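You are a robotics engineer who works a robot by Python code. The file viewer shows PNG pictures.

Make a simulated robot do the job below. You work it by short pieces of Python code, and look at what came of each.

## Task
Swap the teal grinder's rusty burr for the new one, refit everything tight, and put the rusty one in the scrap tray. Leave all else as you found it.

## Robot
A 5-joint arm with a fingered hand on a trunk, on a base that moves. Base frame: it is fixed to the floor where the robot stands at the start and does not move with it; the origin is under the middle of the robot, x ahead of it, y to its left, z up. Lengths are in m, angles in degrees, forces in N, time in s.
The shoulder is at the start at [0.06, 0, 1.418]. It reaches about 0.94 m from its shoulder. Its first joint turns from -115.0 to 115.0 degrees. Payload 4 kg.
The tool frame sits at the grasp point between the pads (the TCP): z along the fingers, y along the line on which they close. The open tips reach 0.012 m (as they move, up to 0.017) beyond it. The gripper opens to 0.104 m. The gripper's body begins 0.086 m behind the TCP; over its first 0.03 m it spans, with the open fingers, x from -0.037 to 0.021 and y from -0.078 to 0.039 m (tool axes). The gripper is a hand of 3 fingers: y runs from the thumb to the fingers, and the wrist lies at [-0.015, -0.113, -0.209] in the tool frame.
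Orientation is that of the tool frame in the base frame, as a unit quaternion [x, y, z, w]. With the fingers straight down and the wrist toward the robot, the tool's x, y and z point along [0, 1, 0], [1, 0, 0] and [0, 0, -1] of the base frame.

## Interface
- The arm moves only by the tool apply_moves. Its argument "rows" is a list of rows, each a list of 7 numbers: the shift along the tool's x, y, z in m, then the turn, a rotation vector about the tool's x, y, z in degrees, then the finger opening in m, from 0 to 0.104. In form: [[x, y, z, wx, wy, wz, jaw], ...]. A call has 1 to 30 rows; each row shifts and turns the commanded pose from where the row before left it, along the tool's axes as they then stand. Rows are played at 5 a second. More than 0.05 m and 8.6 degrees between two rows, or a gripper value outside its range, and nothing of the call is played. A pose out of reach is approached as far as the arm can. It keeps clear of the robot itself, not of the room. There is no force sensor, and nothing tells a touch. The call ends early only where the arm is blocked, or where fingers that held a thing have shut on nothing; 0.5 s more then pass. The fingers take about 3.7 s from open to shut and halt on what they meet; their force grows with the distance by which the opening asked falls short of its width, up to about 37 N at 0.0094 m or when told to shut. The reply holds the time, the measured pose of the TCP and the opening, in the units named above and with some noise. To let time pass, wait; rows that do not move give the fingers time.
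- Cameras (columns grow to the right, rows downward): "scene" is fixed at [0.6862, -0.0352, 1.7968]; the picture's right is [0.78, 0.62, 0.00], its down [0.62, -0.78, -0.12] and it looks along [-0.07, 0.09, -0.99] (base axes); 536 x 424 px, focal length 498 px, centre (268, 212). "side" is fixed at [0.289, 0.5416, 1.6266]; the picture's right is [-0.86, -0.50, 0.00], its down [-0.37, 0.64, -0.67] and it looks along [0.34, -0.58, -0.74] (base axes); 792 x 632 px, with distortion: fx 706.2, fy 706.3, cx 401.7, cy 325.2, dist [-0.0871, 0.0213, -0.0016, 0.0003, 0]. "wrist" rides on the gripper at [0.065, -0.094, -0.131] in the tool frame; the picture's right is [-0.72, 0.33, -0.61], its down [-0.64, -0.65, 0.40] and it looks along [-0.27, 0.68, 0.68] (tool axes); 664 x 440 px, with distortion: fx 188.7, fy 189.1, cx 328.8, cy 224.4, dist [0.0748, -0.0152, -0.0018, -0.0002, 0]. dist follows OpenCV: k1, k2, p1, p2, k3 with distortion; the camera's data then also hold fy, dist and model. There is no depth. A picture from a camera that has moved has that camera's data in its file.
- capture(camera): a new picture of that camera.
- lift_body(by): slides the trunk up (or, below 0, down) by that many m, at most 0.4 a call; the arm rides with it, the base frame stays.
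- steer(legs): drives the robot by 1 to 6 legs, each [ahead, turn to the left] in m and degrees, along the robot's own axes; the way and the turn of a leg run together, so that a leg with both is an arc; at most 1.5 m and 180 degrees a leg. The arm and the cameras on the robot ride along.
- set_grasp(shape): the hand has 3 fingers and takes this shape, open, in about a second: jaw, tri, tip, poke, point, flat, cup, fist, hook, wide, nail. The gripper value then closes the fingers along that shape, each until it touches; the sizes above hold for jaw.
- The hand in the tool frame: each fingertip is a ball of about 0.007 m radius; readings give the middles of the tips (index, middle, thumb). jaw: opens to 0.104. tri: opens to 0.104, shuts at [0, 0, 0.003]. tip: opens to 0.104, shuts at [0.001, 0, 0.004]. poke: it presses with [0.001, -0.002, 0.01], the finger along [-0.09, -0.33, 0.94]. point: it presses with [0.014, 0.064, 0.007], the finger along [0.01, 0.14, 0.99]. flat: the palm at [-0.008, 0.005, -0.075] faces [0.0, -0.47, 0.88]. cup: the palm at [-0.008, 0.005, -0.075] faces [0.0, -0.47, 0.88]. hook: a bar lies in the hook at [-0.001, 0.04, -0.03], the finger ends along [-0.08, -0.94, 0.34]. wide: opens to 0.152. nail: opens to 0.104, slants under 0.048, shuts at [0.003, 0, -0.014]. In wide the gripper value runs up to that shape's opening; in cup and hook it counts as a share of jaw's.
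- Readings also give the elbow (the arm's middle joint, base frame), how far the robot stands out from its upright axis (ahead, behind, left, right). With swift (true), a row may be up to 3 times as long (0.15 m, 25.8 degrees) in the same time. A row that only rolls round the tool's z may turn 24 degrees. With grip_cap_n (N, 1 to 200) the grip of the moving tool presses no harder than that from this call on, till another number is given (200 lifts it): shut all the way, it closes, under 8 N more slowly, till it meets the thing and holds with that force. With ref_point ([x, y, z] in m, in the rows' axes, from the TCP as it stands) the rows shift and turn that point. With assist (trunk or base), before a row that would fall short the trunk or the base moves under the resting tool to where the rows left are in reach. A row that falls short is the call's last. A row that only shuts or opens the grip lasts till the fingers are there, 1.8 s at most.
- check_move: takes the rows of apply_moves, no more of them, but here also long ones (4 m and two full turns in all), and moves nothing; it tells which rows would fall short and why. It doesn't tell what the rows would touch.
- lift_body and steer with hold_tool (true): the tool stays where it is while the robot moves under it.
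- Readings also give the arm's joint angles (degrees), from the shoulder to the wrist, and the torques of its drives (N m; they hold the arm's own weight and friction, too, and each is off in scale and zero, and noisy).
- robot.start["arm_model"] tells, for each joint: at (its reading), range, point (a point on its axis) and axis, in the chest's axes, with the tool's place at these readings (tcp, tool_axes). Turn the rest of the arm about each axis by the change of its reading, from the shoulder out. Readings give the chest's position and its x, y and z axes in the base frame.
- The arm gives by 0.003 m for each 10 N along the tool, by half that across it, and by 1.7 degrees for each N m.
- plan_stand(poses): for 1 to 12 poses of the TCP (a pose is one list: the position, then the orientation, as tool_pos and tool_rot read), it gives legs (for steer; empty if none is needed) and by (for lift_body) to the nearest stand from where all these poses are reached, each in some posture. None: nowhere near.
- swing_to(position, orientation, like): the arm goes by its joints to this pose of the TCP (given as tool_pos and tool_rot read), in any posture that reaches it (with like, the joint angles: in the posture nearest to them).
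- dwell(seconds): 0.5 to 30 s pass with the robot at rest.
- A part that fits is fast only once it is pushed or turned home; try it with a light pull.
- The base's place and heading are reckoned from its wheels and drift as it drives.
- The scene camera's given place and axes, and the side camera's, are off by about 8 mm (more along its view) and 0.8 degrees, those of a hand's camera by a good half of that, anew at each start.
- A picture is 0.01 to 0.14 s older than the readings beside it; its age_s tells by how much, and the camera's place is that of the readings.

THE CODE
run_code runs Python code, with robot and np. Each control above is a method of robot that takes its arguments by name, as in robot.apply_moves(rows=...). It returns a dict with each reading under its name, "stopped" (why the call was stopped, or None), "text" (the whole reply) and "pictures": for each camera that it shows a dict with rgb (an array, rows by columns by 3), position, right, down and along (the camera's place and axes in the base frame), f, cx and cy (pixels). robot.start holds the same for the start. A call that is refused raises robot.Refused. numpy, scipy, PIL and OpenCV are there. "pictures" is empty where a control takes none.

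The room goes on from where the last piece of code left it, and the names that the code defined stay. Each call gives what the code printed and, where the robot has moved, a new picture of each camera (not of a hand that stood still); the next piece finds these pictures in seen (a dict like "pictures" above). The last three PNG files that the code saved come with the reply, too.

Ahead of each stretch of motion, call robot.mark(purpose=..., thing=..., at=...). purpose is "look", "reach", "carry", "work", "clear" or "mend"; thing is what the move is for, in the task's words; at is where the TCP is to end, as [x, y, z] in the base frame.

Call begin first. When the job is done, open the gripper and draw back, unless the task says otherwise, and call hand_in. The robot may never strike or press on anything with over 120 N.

Request:
begin()

```text
The code runs in /workdir/runs/start0.
time_s: 0.0
tool_pos: [0.3086, -0.1409, 0.9562]
tool_rot: [0.858, 0.452, 0.131, 0.207]
width: 0.1034
shape: jaw
fingertips: [[0.006, 0.0575, 0.0035], [-0.0103, 0.059, 0.004], [0.0003, -0.0588, 0.0027]]
joint angles: [32.9, 96.4, 0.0, 133.5, 0.0, -115.2, 2.4]
joint torques: [0.51, -12.9, -0.42, 2.82, 0.28, -0.9, -0.08]
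elbow: [0.3412, -0.1821, 1.3429]
trunk travel left (down, up): [-0.931, 0.059]
robot x, y, heading: [0.0006, -0.0004, 0.1]
stands out: [0.424, 0.286, 0.326, 0.326]
chest position: [0.0002, -0.0009, 1.4172]
chest axes: [[1.0, 0.0, 0.0], [0.0, 1.0, 0.0], [0.0, 0.0, 1.0]]
at 0 s; pictures: scene, wrist, side
```

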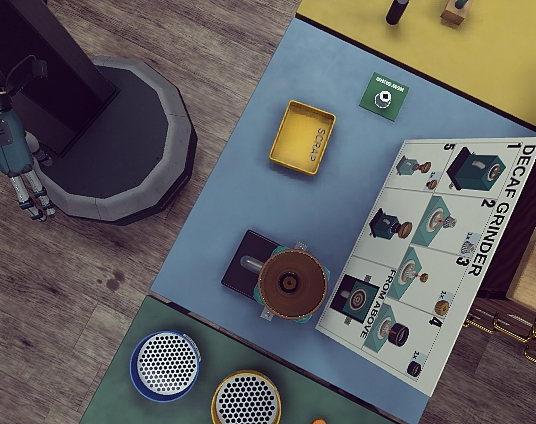

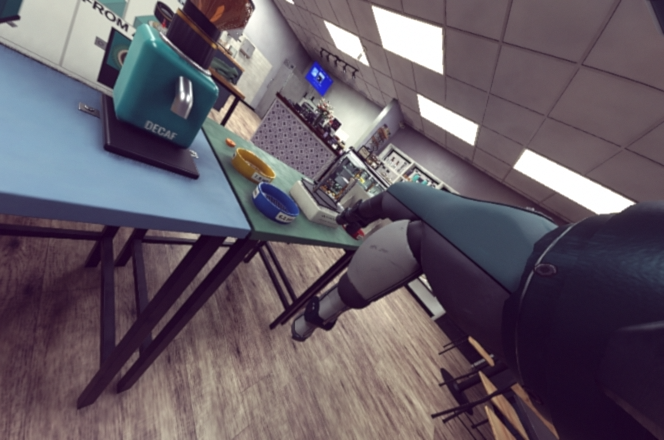

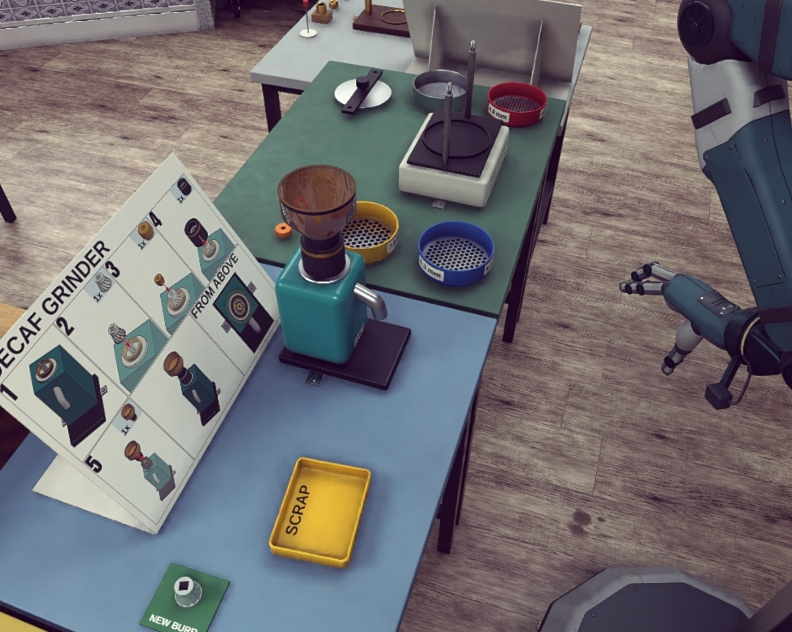

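```python
from PIL import Image
import cv2, json
print(robot.start.keys())
for k,v in robot.start.items():
    if k not in('pictures',): print(k, v)
P=robot.start['pictures']
for k,v in P.items():
    print(k,{a:(b if a!='rgb' else b.shape) for a,b in v.items()})
def crop(pic,box,s,name):
    im=Image.fromarray(pic['rgb'] if isinstance(pic,dict) else pic).crop(box)
    im=im.resize((int(im.width*s),int(im.height*s)),Image.BICUBIC); im.save(name); return im
crop(P['side'],(0,140,300,540),3.5,'a.png')
im=crop(P['scene'],(300,120,536,410),4.5,'b.png'); im.rotate(110,expand=True,resample=Image.BICUBIC).save('b.png')
crop(P['side'],(250,150,430,400),5,'c.png')
```

```text
dict_keys(['stopped', 'text', 'time_s', 'tool_pos', 'tool_rot', 'width', 'shape', 'fingertips', 'joint angles', 'joint torques', 'elbow', 'trunk travel left (down, up)', 'robot x, y, heading', 'stands out', 'chest position', 'chest axes', 'pictures', 'arm_model'])
stopped None
text time_s: 0.0
tool_pos: [0.3086, -0.1409, 0.9562]
tool_rot: [0.858, 0.452, 0.131, 0.207]
width: 0.1034
shape: jaw
fingertips: [[0.006, 0.0575, 0.0035], [-0.0103, 0.059, 0.004], [0.0003, -0.0588, 0.0027]]
joint angles: [32.9, 96.4, 0.0, 133.5, 0.0, -115.2, 2.4]
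joint torques: [0.51, -12.9, -0.42, 2.82, 0.28, -0.9, -0.08]
elbow: [0.3412, -0.1821, 1.3429]
trunk travel left (down, up): [-0.931, 0.059]
robot x, y, heading: [0.0006, -0.0004, 0.1]
stands out: [0.424, 0.286, 0.326, 0.326]
chest position: [0.0002, -0.0009, 1.4172]
chest axes: [[1.0, 0.0, 0.0], [0.0, 1.0, 0.0], [0.0, 0.0, 1.0]]
time_s 0.0
tool_pos [0.3086, -0.1409, 0.9562]
tool_rot [0.858, 0.452, 0.131, 0.207]
width 0.1034
shape jaw
fingertips [[0.006, 0.0575, 0.0035], [-0.0103, 0.059, 0.004], [0.0003, -0.0588, 0.0027]]
joint angles [32.9, 96.4, 0.0, 133.5, 0.0, -115.2, 2.4]
joint torques [0.51, -12.9, -0.42, 2.82, 0.28, -0.9, -0.08]
elbow [0.3412, -0.1821, 1.3429]
trunk travel left (down, up) [-0.931, 0.059]
robot x, y, heading [0.0006, -0.0004, 0.1]
stands out [0.424, 0.286, 0.326, 0.326]
chest position [0.0002, -0.0009, 1.4172]
chest axes [[1.0, 0.0, 0.0], [0.0, 1.0, 0.0], [0.0, 0.0, 1.0]]
arm_model {'at': [32.91, 96.45, 0.0, 133.46, 0.0, -115.17, 2.41], 'range': [[-112.0, 112.0], [-18.0, 155.0], [0.0, 0.0], [2.0, 147.0], [0.0, 0.0], [-115.0, 115.0], [-172.0, 172.0]], 'point': [[0.06, 0.0, -0.0999], [0.06, 0.0, 0.0001], [0.1449, -0.055, -0.0114], [0.3396, -0.1809, -0.0752], [0.2869, -0.1469, -0.1768], [0.132, -0.0466, -0.3321], [0.1854, -0.0812, -0.3614]], 'axis': [[0.0, 0.0, -1.0], [0.5433, 0.8395, 0.0], [0.0, 0.0, 0.0], [0.5433, 0.8395, 0.0], [0.0, 0.0, 0.0], [0.5433, 0.8395, 0.0], [0.7625, -0.4934, -0.4186]], 'slides': [False, False, False, False, False, False, False], 'tcp': [0.3083, -0.141, -0.4621], 'tool_axes': [[0.5576, 0.8292, 0.0382], [0.721, -0.5066, 0.4728], [0.4114, -0.2361, -0.8804]]}
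scene {'position': array([ 0.6862, -0.0352,  1.7968]), 'right': array([0.7823, 0.6228, 0.    ]), 'down': array([ 0.6186, -0.777 , -0.1167]), 'along': array([-0.0727,  0.0913, -0.9932]), 'f': 498.5, 'cx': 268.0, 'cy': 212.0, 'age_s': 0.046, 'rgb': (424, 536, 3)}
wrist {'position': array([ 0.2231, -0.009 ,  1.0294]), 'right': array([-0.4182, -0.6174,  0.6663]), 'down': array([-0.6607, -0.2967, -0.6896]), 'along': array([ 0.6234, -0.7286, -0.2839]), 'f': 188.7, 'cx': 328.8, 'cy': 224.4, 'fy': 189.1, 'dist': array([ 0.0748, -0.0152, -0.0018, -0.0002,  0.    ]), 'model': 'radial', 'age_s': 0.035, 'rgb': (440, 664, 3)}
side {'position': array([0.289 , 0.5416, 1.6266]), 'right': array([-0.864 , -0.5034,  0.    ]), 'down': array([-0.3729,  0.6401, -0.6717]), 'along': array([ 0.3382, -0.5804, -0.7408]), 'f': 706.2, 'cx': 401.7, 'cy': 325.2, 'fy': 706.3, 'dist': array([-0.0871,  0.0213, -0.0016,  0.0003,  0.    ]), 'model': 'radial', 'age_s': 0.059, 'rgb': (632, 792, 3)}
at 0 s; pictures: a.png, b.png, c.png
```

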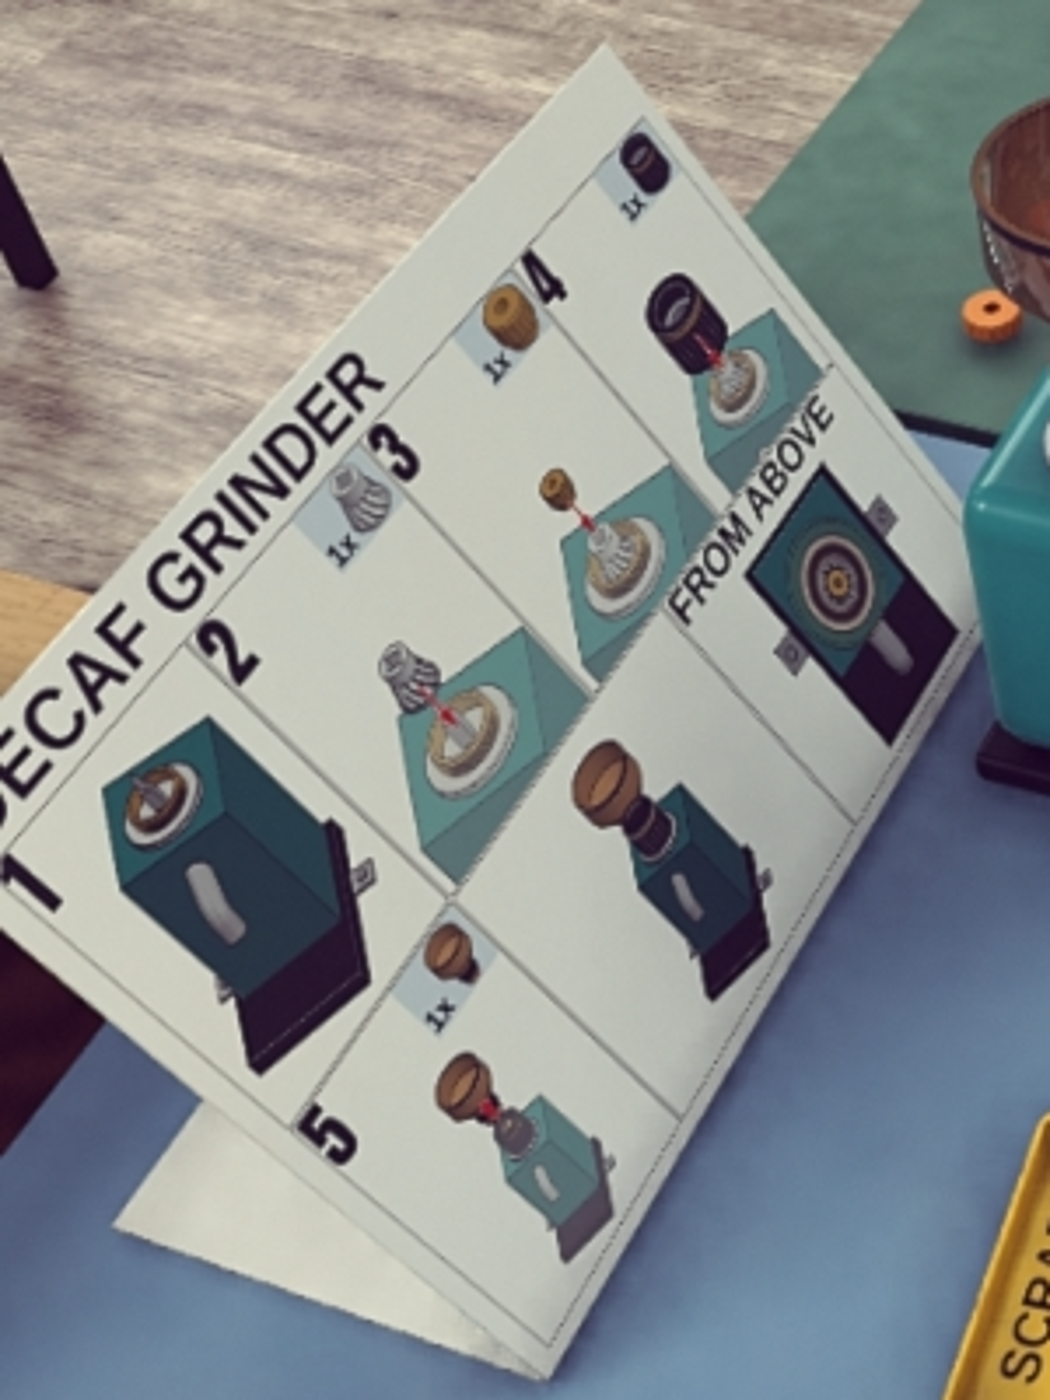

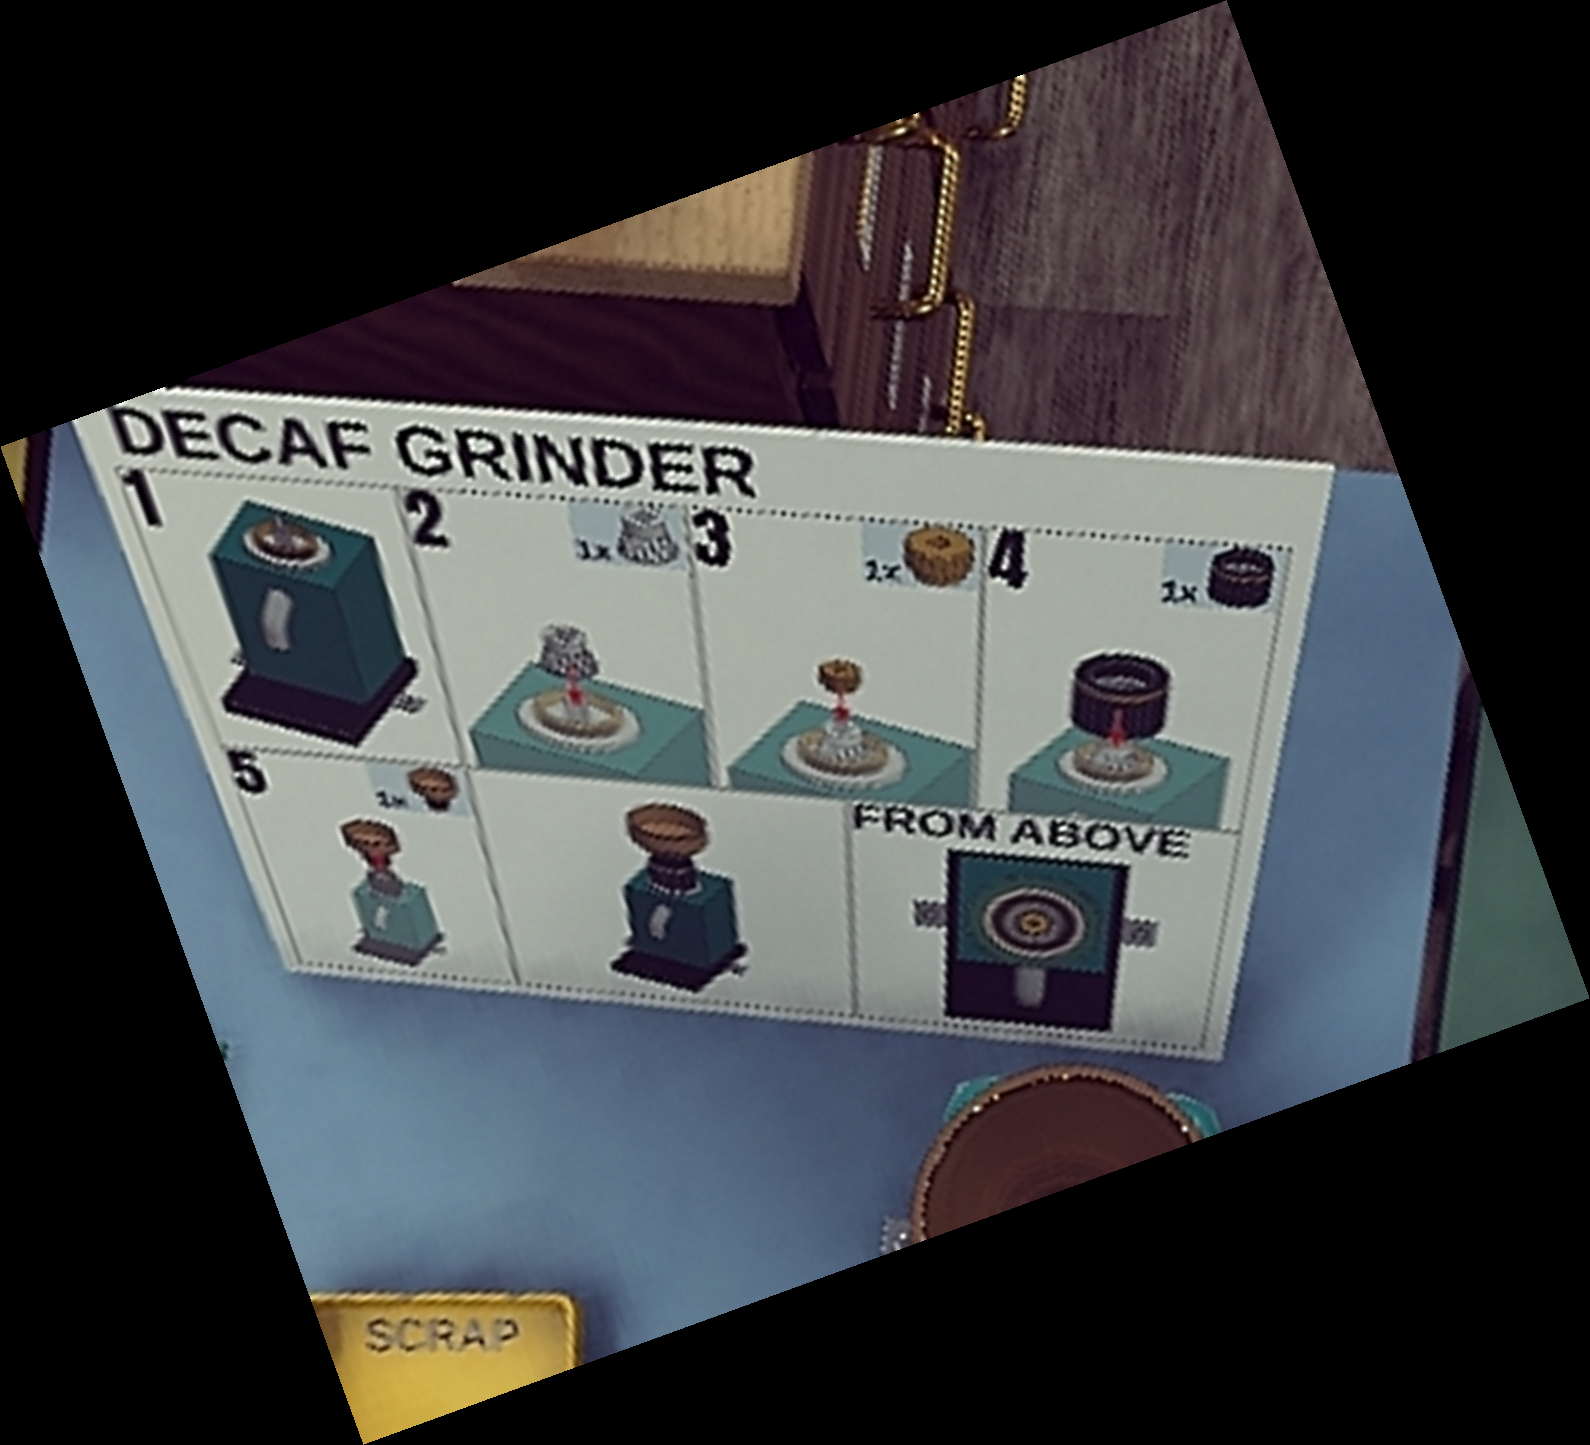

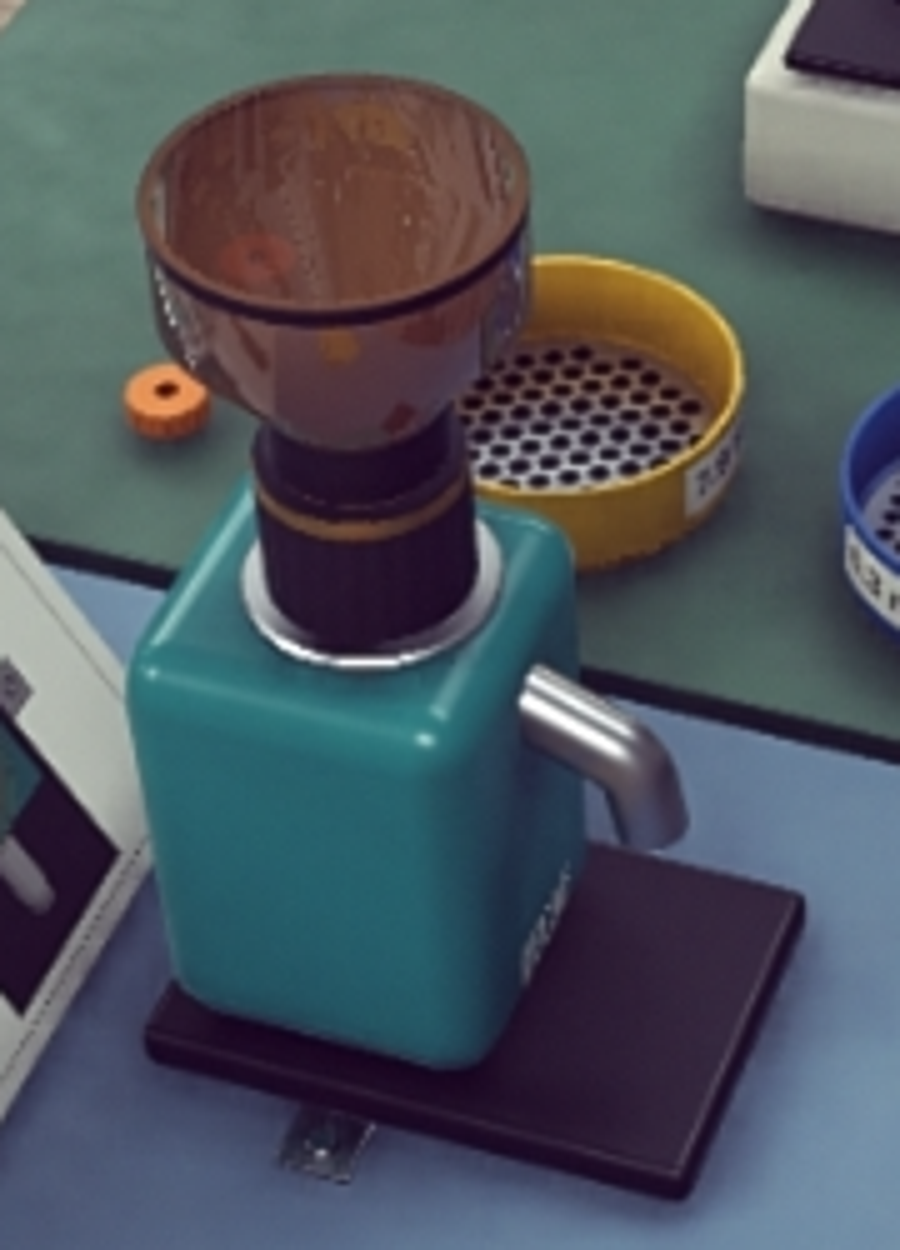

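```python
def avg(cam,n=8):
    ps=[robot.capture(camera=cam) for _ in range(n)]
    p=dict(ps[-1]['pictures'][cam]); 
    p['rgb']=np.clip(np.mean([q['pictures'][cam]['rgb'].astype(float) for q in ps],0)+.5,0,255).astype(np.uint8)
    p['r']={k:v for k,v in ps[-1].items() if k!='pictures'}
    return p
S0=avg('scene');D0=avg('side');W0=avg('wrist')
print(S0['r'])
def crop(pic,box,s,name,g=1.0,grid=10):
    from PIL import ImageDraw
    a=pic['rgb'] if isinstance(pic,dict) else pic
    a=(255*(a/255.)**g).astype(np.uint8)
    im=Image.fromarray(a).crop(box)
    im=im.resize((int(im.width*s),int(im.height*s)),Image.BICUBIC)
    d=ImageDraw.Draw(im)
    if grid:
        for x in range((box[0]//grid+1)*grid,box[2],grid):
            X=(x-box[0]+.5)*s; d.line([X,0,X,8],fill=(255,255,0)); d.text((X-8,9),str(x),fill=(255,255,0))
        for y in range((box[1]//grid+1)*grid,box[3],grid):
            Y=(y-box[1]+.5)*s; d.line([0,Y,8,Y],fill=(255,255,0)); d.text((10,Y-5),str(y),fill=(255,255,0))
    if name: im.save(name)
    return im
crop(S0,(210,215,345,335),8,'a.png',0.7)
crop(W0,(70,0,270,190),5,'b.png',0.7)
crop(D0,(130,555,240,632),10,'c.png',0.8)
```

```text
{'stopped': None, 'text': 'taken', 'taken': ''}
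at 0 s; pictures: a.png, b.png, c.png
```

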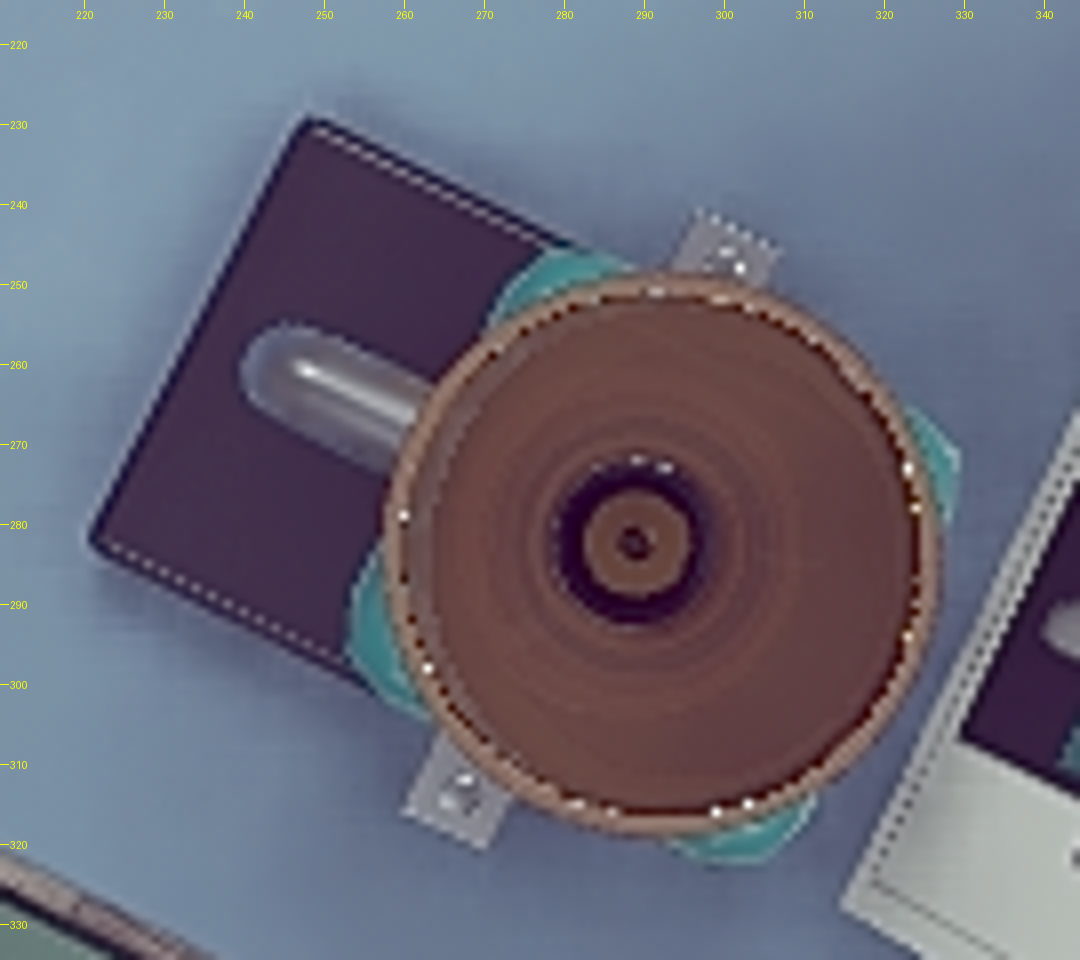

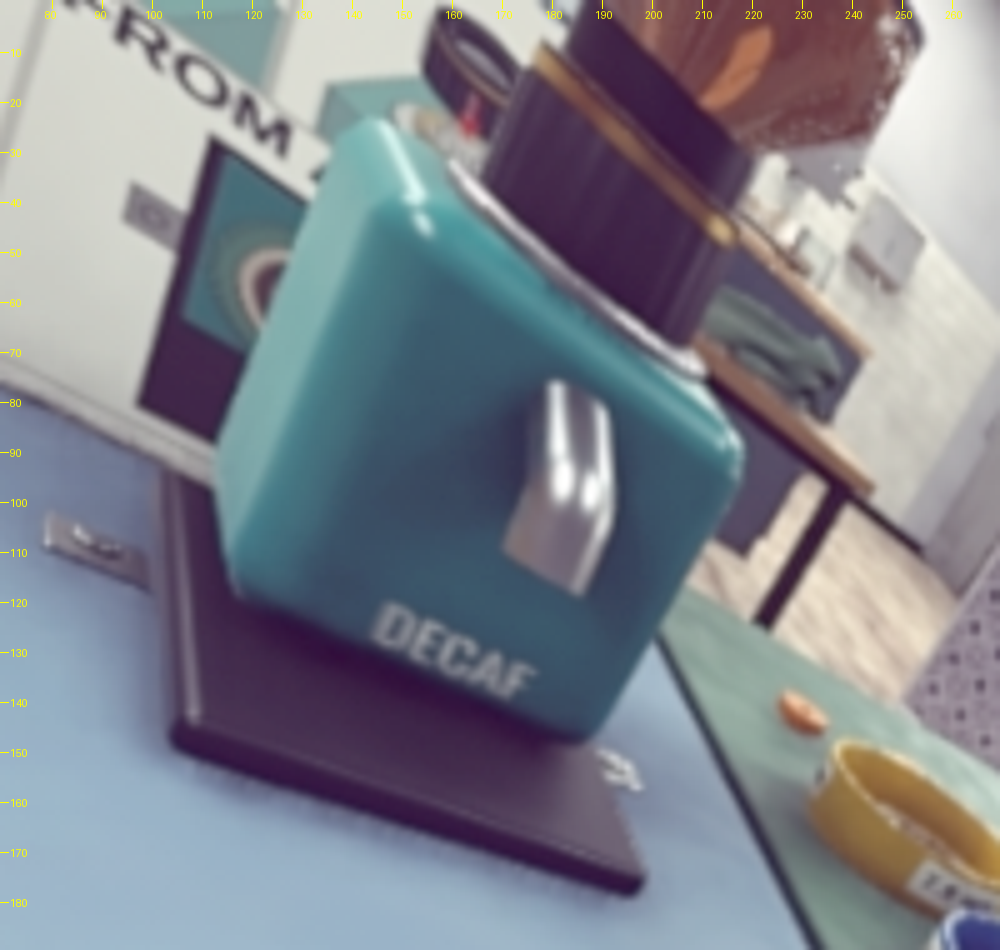

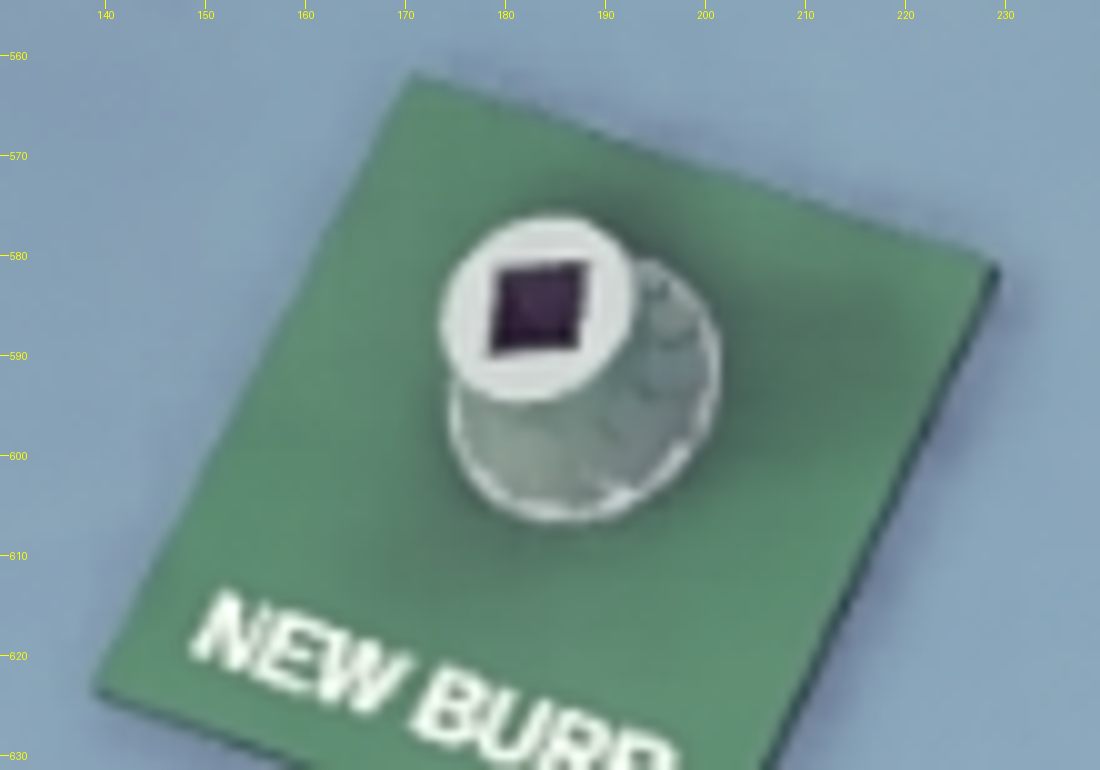

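```python
crop(S0,(255,60,420,185),7,'a.png',0.8)
crop(D0,(265,155,425,400),6,'b.png',0.6)
crop(D0,(255,445,385,580),7,'c.png',0.8)
```

```text
at 0 s; pictures: a.png, b.png, c.png
```

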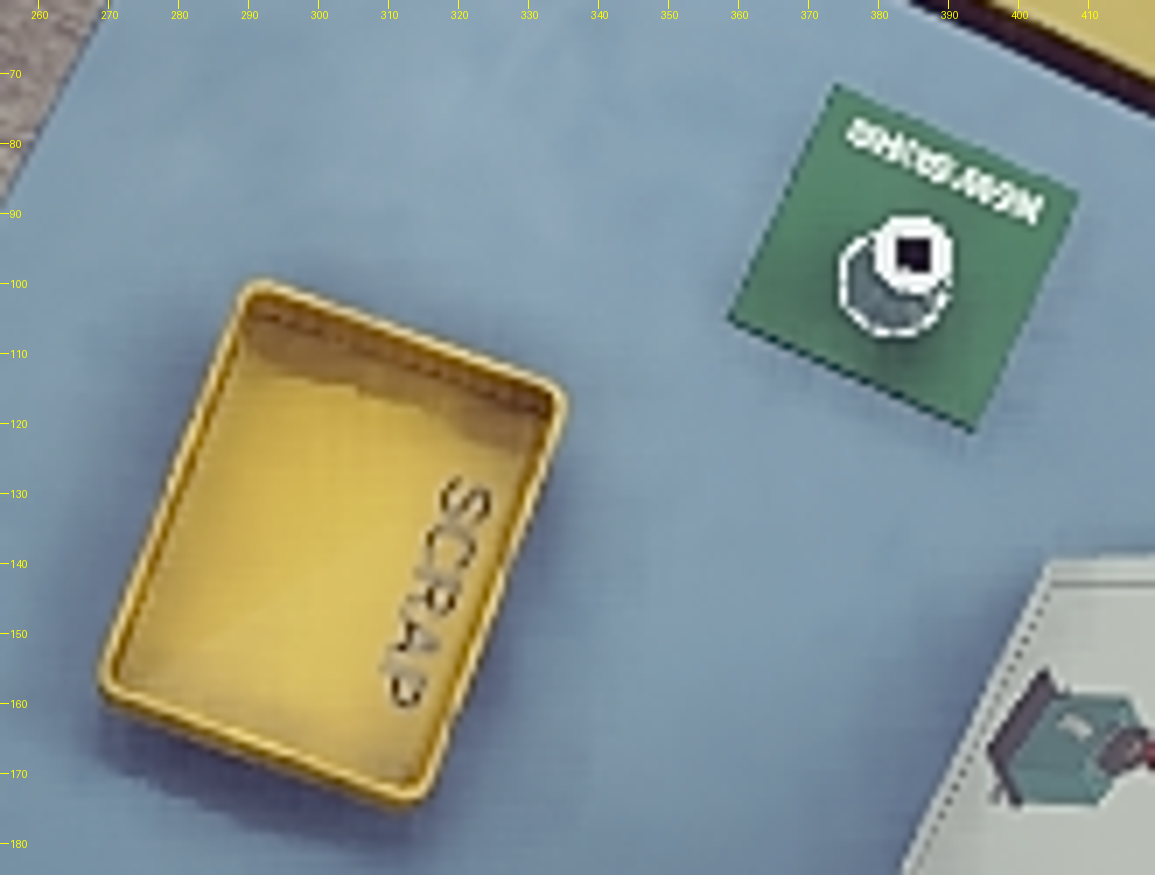

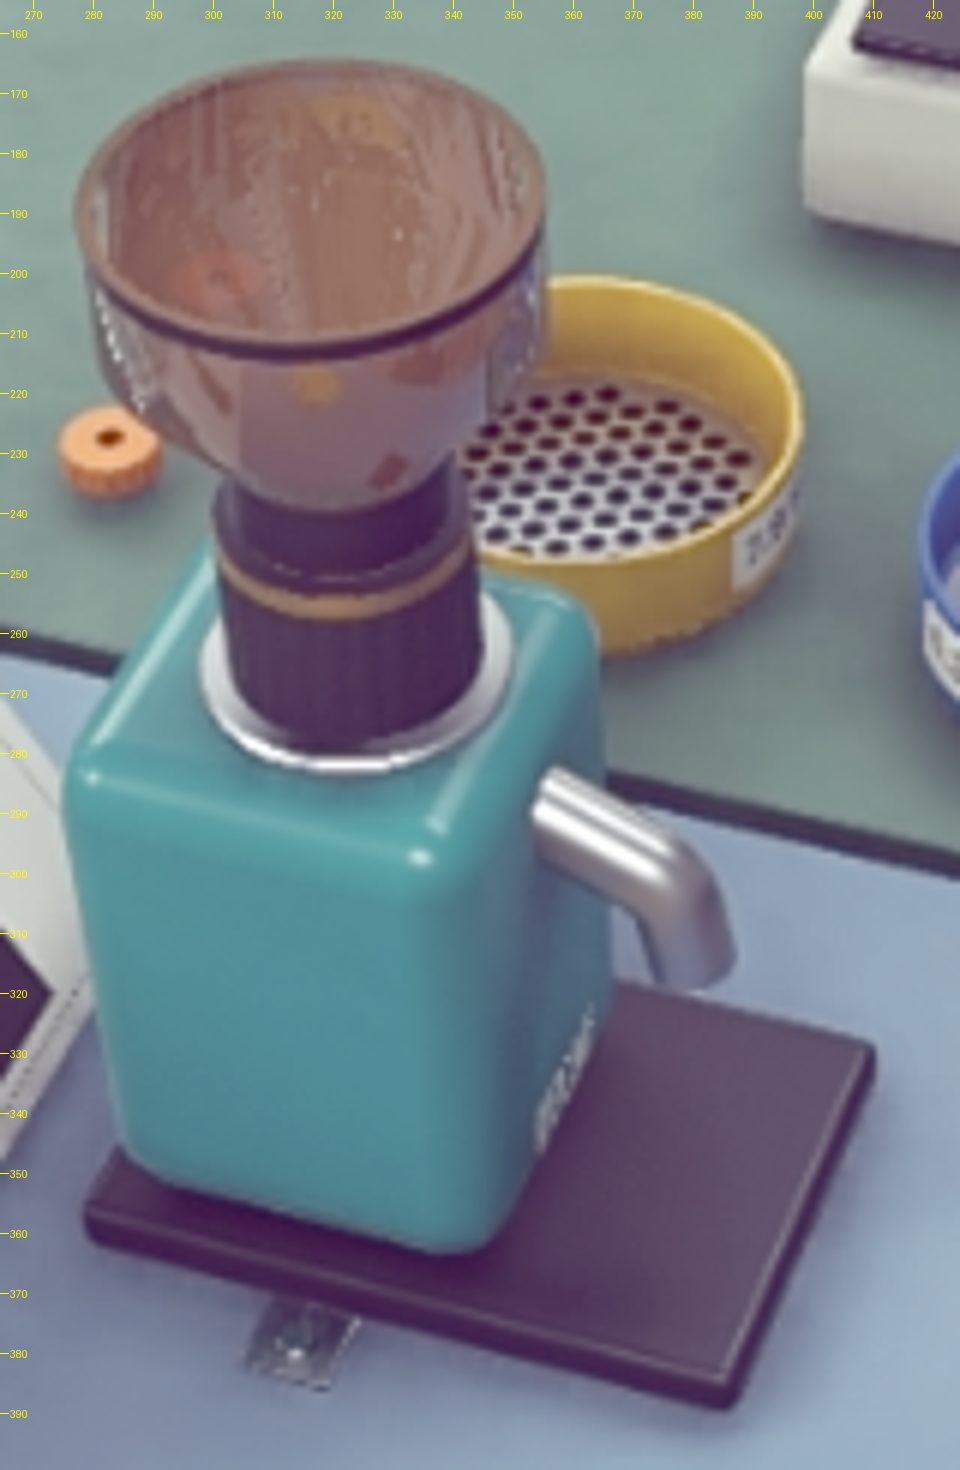

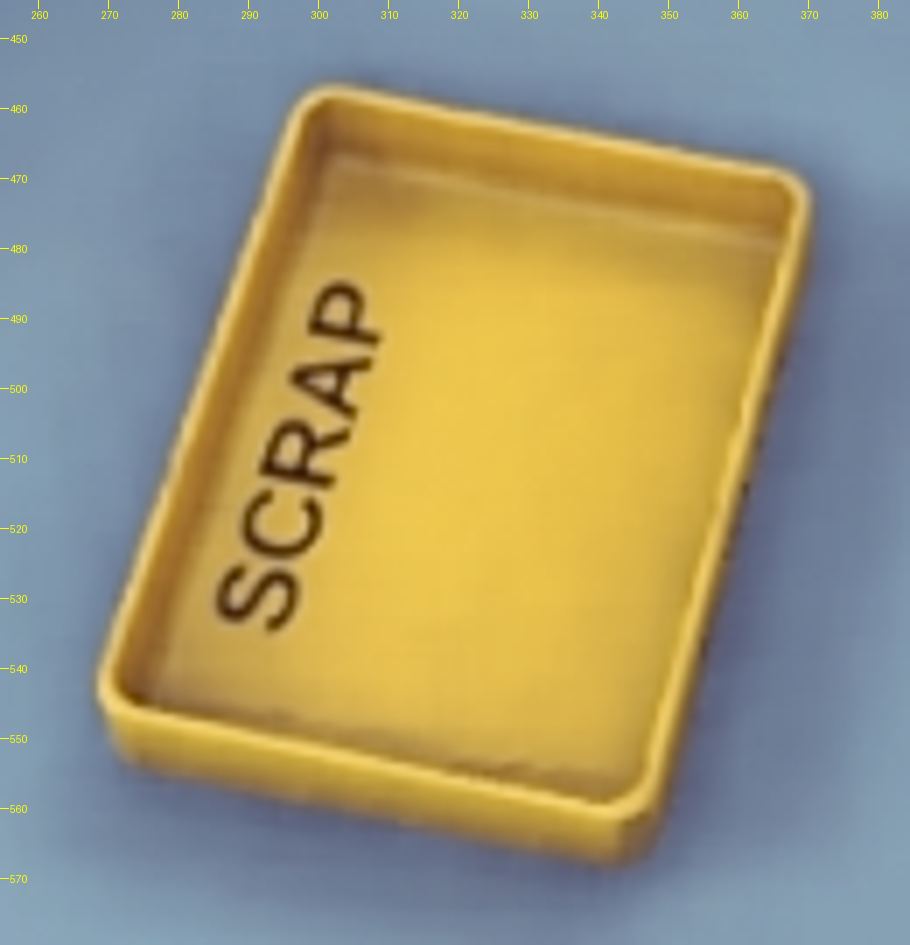

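```python
crop(S0,(0,120,90,235),9,'a.png',0.7)
crop(D0,(605,245,792,420),6,'b.png',0.7)
crop(S0,(130,270,450,424),4,'c.png',0.8)
```

```text
at 0 s; pictures: a.png, b.png, c.png
```

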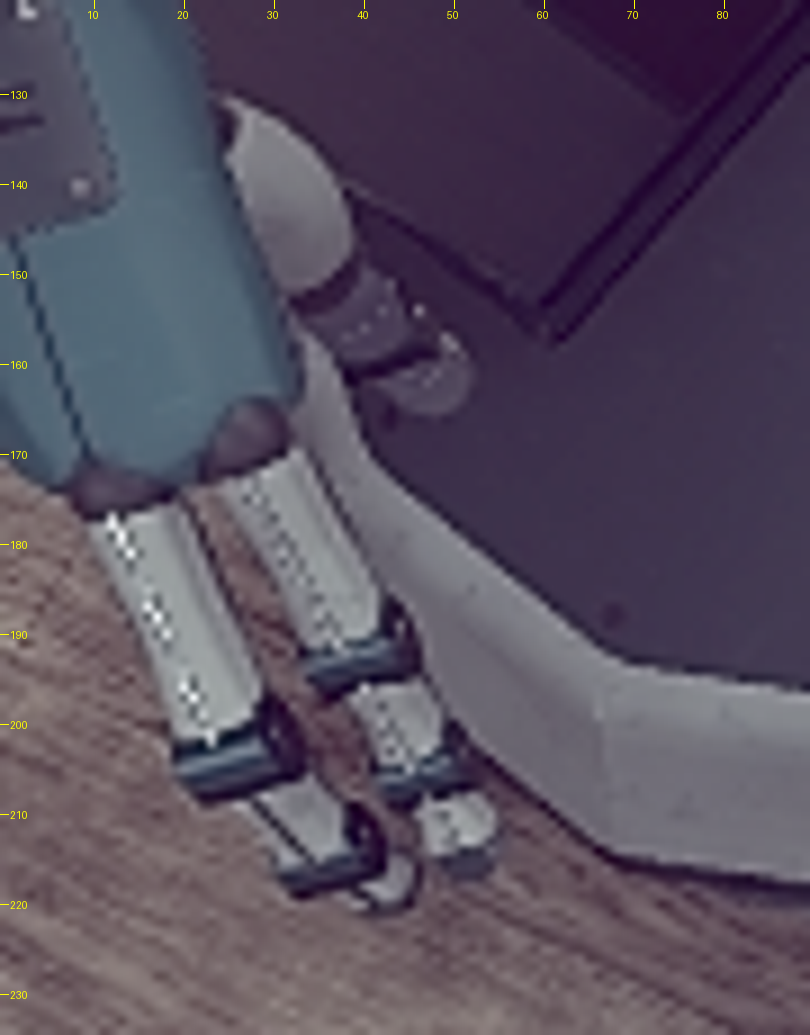

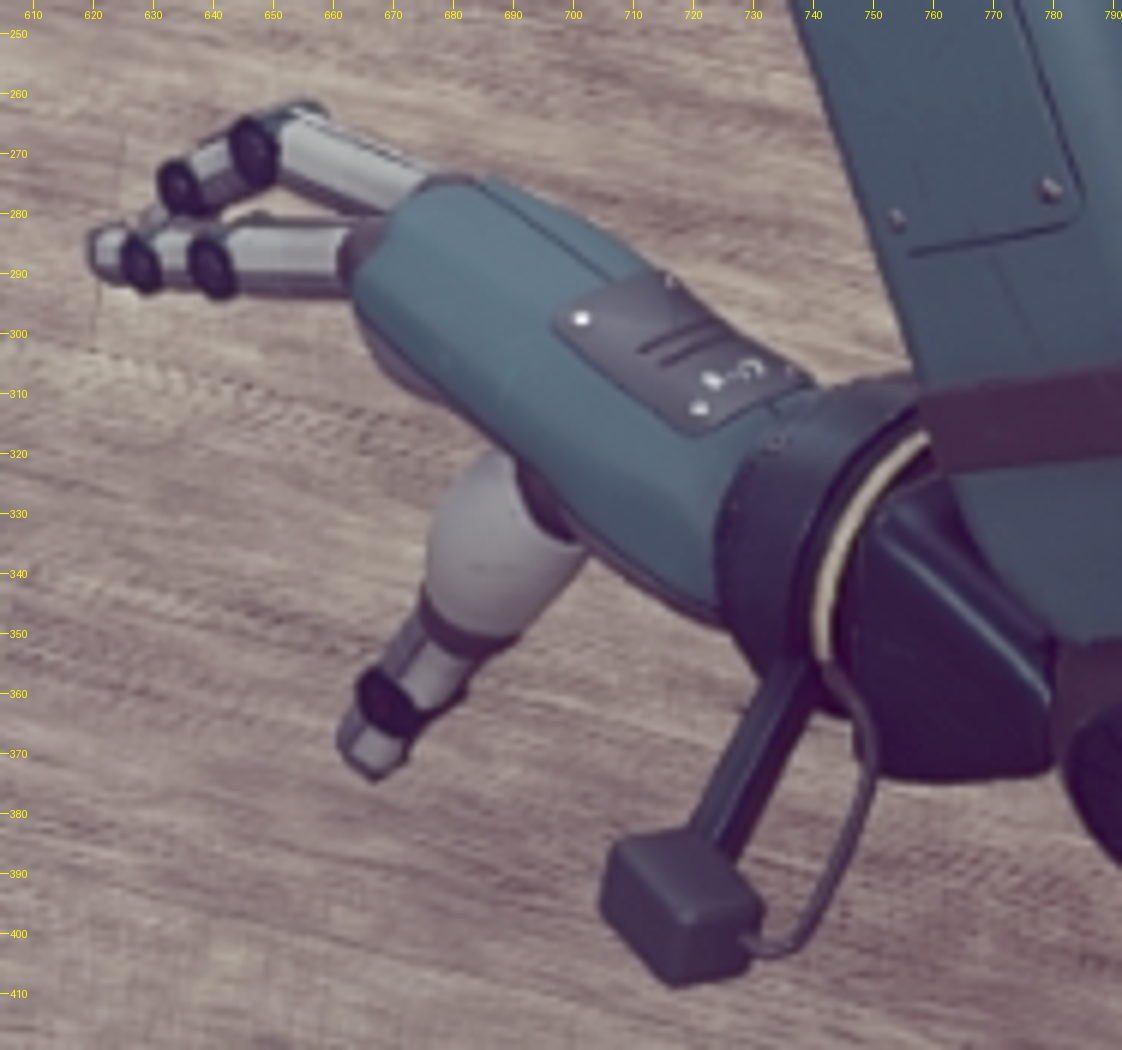

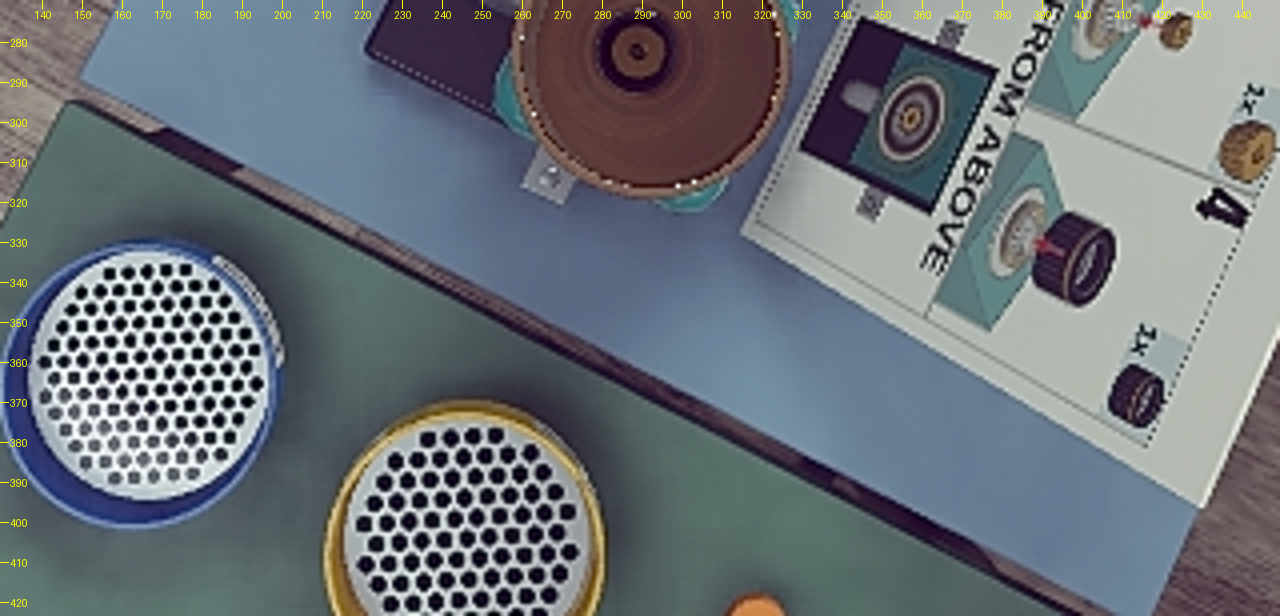

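```python
from scipy.spatial.transform import Rotation as Rot
from scipy.optimize import least_squares
np.set_printoptions(precision=4,suppress=True,linewidth=160)
class Cam:
    def __init__(s,p,d=None):
        s.p=np.array(p['position'],float); R=np.array([p['right'],p['down'],p['along']],float).T
        u,_,vt=np.linalg.svd(R); s.R=u@vt
        s.fx=p['f']; s.fy=p.get('fy',p['f']); s.cx=p['cx']; s.cy=p['cy']; s.d=np.array(p.get('dist',np.zeros(5)),float)
        if d is not None:
            s.p=s.p+s.R@d[:3]; s.R=s.R@Rot.from_rotvec(d[3:6]).as_matrix()
    def proj(s,X):
        X=np.asarray(X,float); c=(X-s.p)@s.R; x=c[...,0]/c[...,2]; y=c[...,1]/c[...,2]
        k1,k2,p1,p2,k3=s.d; r=x*x+y*y; g=1+k1*r+k2*r*r+k3*r**3
        return np.stack([s.fx*(x*g+2*p1*x*y+p2*(r+2*x*x))+s.cx, s.fy*(y*g+p1*(r+2*y*y)+2*p2*x*y)+s.cy],-1)
    def ray(s,uv):
        xd=(uv[0]-s.cx)/s.fx; yd=(uv[1]-s.cy)/s.fy; x,y=xd,yd; k1,k2,p1,p2,k3=s.d
        for _ in range(40):
            r=x*x+y*y; g=1+k1*r+k2*r*r+k3*r**3
            x,y=(xd-2*p1*x*y-p2*(r+2*x*x))/g,(yd-p1*(r+2*y*y)-2*p2*x*y)/g
        v=s.R@np.array([x,y,1]); return v/np.linalg.norm(v)
    def atz(s,uv,z):
        v=s.ray(uv); return s.p+v*(z-s.p[2])/v[2]
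def tri(obs):
    A=np.zeros((3,3));b=np.zeros(3)
    for c,uv in obs:
        v=c.ray(uv);M=np.eye(3)-np.outer(v,v);A+=M;b+=M@c.p
    X=np.linalg.solve(A,b); return X,[np.round(c.proj(X)-uv,1) for c,uv in obs]
cs,cd,cw=Cam(S0),Cam(D0),Cam(W0)
F={'card1':dict(s=(393.6,121.3),d=(170.7,561.6)),'card2':dict(s=(358.2,105.2),d=(229.3,580.6)),'card3':dict(s=(408.5,87.2),d=(138.6,623.5)),
'burr':dict(s=(384.8,95.7),d=(183.3,585.3)),'pl1':dict(s=(248.3,230.3),d=(385.5,384),w=(107.8,143.5)),'pl2':dict(s=(222,282),d=(408.7,329.3),w=(196.5,174.5)),
'bolt1':dict(s=(301,247),d=(313.8,378),w=(89,108.5)),'bolt2':dict(s=(267,313.5),w=(193,153.5)),'rim':dict(s=(292.3,283.6),d=(316.2,188.0)),
'tc':dict(s=(149.5,288.5),d=(497,318)),'b1':dict(s=(404.5,139.5),d=(156,533)),'b2':dict(s=(430,396),d=(173,152)),
'tr1':dict(s=(290.3,100.8),d=(345.5,559)),'tr2':dict(s=(334.3,116.3),d=(270,544)),'tr3':dict(s=(314.3,173.3),d=(299,458.5)),'tr4':dict(s=(269.7,157.7),d=(368.7,471))}
C=dict(s=cs,d=cd,w=cw)
for k,v in F.items(): print(k,*tri([(C[a],np.array(b)) for a,b in v.items()]))
st=robot.start
def pose(r): return np.array(r['tool_pos']),Rot.from_quat(r['tool_rot']).as_matrix()
p,R=pose(st); tips=p+np.array(st['fingertips'])@R.T
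for c in (cs,cd,cw): print(c.proj(tips))
AM=st['arm_model']
def fk(q,chest=np.array([0,0,1.4172]),all=False):
    Rm=np.eye(3);t=np.zeros(3);pts=[]
    for i in range(7):
        a=np.array(AM['axis'][i]);pt=np.array(AM['point'][i])
        pts.append(Rm@pt+t+chest)
        if np.linalg.norm(a)<.5: continue
        Ri=Rot.from_rotvec(a/np.linalg.norm(a)*np.radians(q[i]-AM['at'][i])).as_matrix()
        t=t+Rm@(pt-Ri@pt);Rm=Rm@Ri
    T=np.array(AM['tool_axes']).T
    o=(Rm@np.array(AM['tcp'])+t+chest,Rm@T)
    return o+(np.array(pts),) if all else o
print(fk(st['joint angles']),R)
T=np.array(AM['tool_axes']).T
print('roll axis in tool',T.T@np.array(AM['axis'][6]),'pt',T.T@(np.array(AM['point'][6])-AM['tcp']),T.T@(np.array(AM['point'][5])-AM['tcp']))
print('pitch axis in tool',T.T@np.array(AM['axis'][5]))
print([m for m in dir(robot) if not m.startswith('_')])
```

```text
card1 [0.7056 0.3713 0.8001] [array([ 4.9, -0.5]), array([ 8.2, -0.2])]
card2 [0.6281 0.3526 0.8007] [array([ 4.8, -0.3]), array([ 8.2, -0.4])]
card3 [0.686  0.449  0.8007] [array([ 4.9, -0.7]), array([ 8.7, -0.4])]
burr [0.6593 0.3914 0.8279] [array([ 4.8, -0.5]), array([ 8.3, -0.3])]
pl1 [0.6148 0.0088 0.8137] [array([5.3, 0.1]), array([ 7. , -1.1]), array([-0. ,  0.3])]
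pl2 [ 0.6386 -0.1012  0.8127] [array([ 5.9, -0.1]), array([ 6.9, -1. ]), array([0.6, 0.3])]
bolt1 [0.7164 0.0466 0.8038] [array([4.5, 0.7]), array([ 6.6, -1.1]), array([-2.3, -0.6])]
bolt2 [ 0.7368 -0.099   0.8074] [array([ 1. , -0.9]), array([1.4, 0.7])]
rim [ 0.7307 -0.0232  1.0961] [array([6.1, 0.2]), array([ 6.9, -0.2])]
tc [ 0.5341 -0.2023  0.8017] [array([5.5, 0.5]), array([ 6.6, -1.3])]
b1 [0.7458 0.3532 0.8034] [array([ 4.8, -0.5]), array([ 7.8, -0.1])]
b2 [ 0.9834 -0.0255  1.062 ] [array([5.7, 0.2]), array([5.6, 0.8])]
tr1 [0.5168 0.2651 0.8226] [array([4.7, 0.1]), array([ 7.9, -0.7])]
tr2 [0.6059 0.2957 0.8221] [array([ 4.8, -0.2]), array([ 8. , -0.5])]
tr3 [0.6462 0.1786 0.8208] [array([4.9, 0. ]), array([ 7.4, -0.4])]
tr4 [0.5572 0.1477 0.8207] [array([4.8, 0.2]), array([ 7.4, -0.7])]
[[ 61.6487 207.0276]
 [ 52.414  210.9071]
 [ 57.4888 156.9638]]
[[631.5155 291.7253]
 [640.5092 287.3233]
 [673.5412 372.4144]]
[[337.063  218.2446]
 [347.2673 226.8655]
 [293.4556 330.4518]]
(array([ 0.3085, -0.1411,  0.9555]), array([[ 0.5574,  0.7209,  0.4119],
       [ 0.8294, -0.5062, -0.2364],
       [ 0.0381,  0.4734, -0.8801]])) [[ 0.5573  0.7211  0.4117]
 [ 0.8295 -0.5059 -0.2367]
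 [ 0.0377  0.4734 -0.88  ]]
roll axis in tool [0.0001 0.6018 0.7987] pt [-0.0151 -0.0713 -0.1533] [-0.0151 -0.1135 -0.2093]
pitch axis in tool [ 0.9991 -0.0336  0.0253]
['Refused', 'start']
at 0 s; pictures: none, as the robot has not moved
```

```python
crop(W0,(275,180,425,350),7,'a.png',0.6)
crop(W0,(180,120,320,260),7,'b.png',0.8)
crop(D0,(400,200,540,340),7,'c.png',0.8)
```

```text
at 0 s; pictures: a.png, b.png, c.png
```

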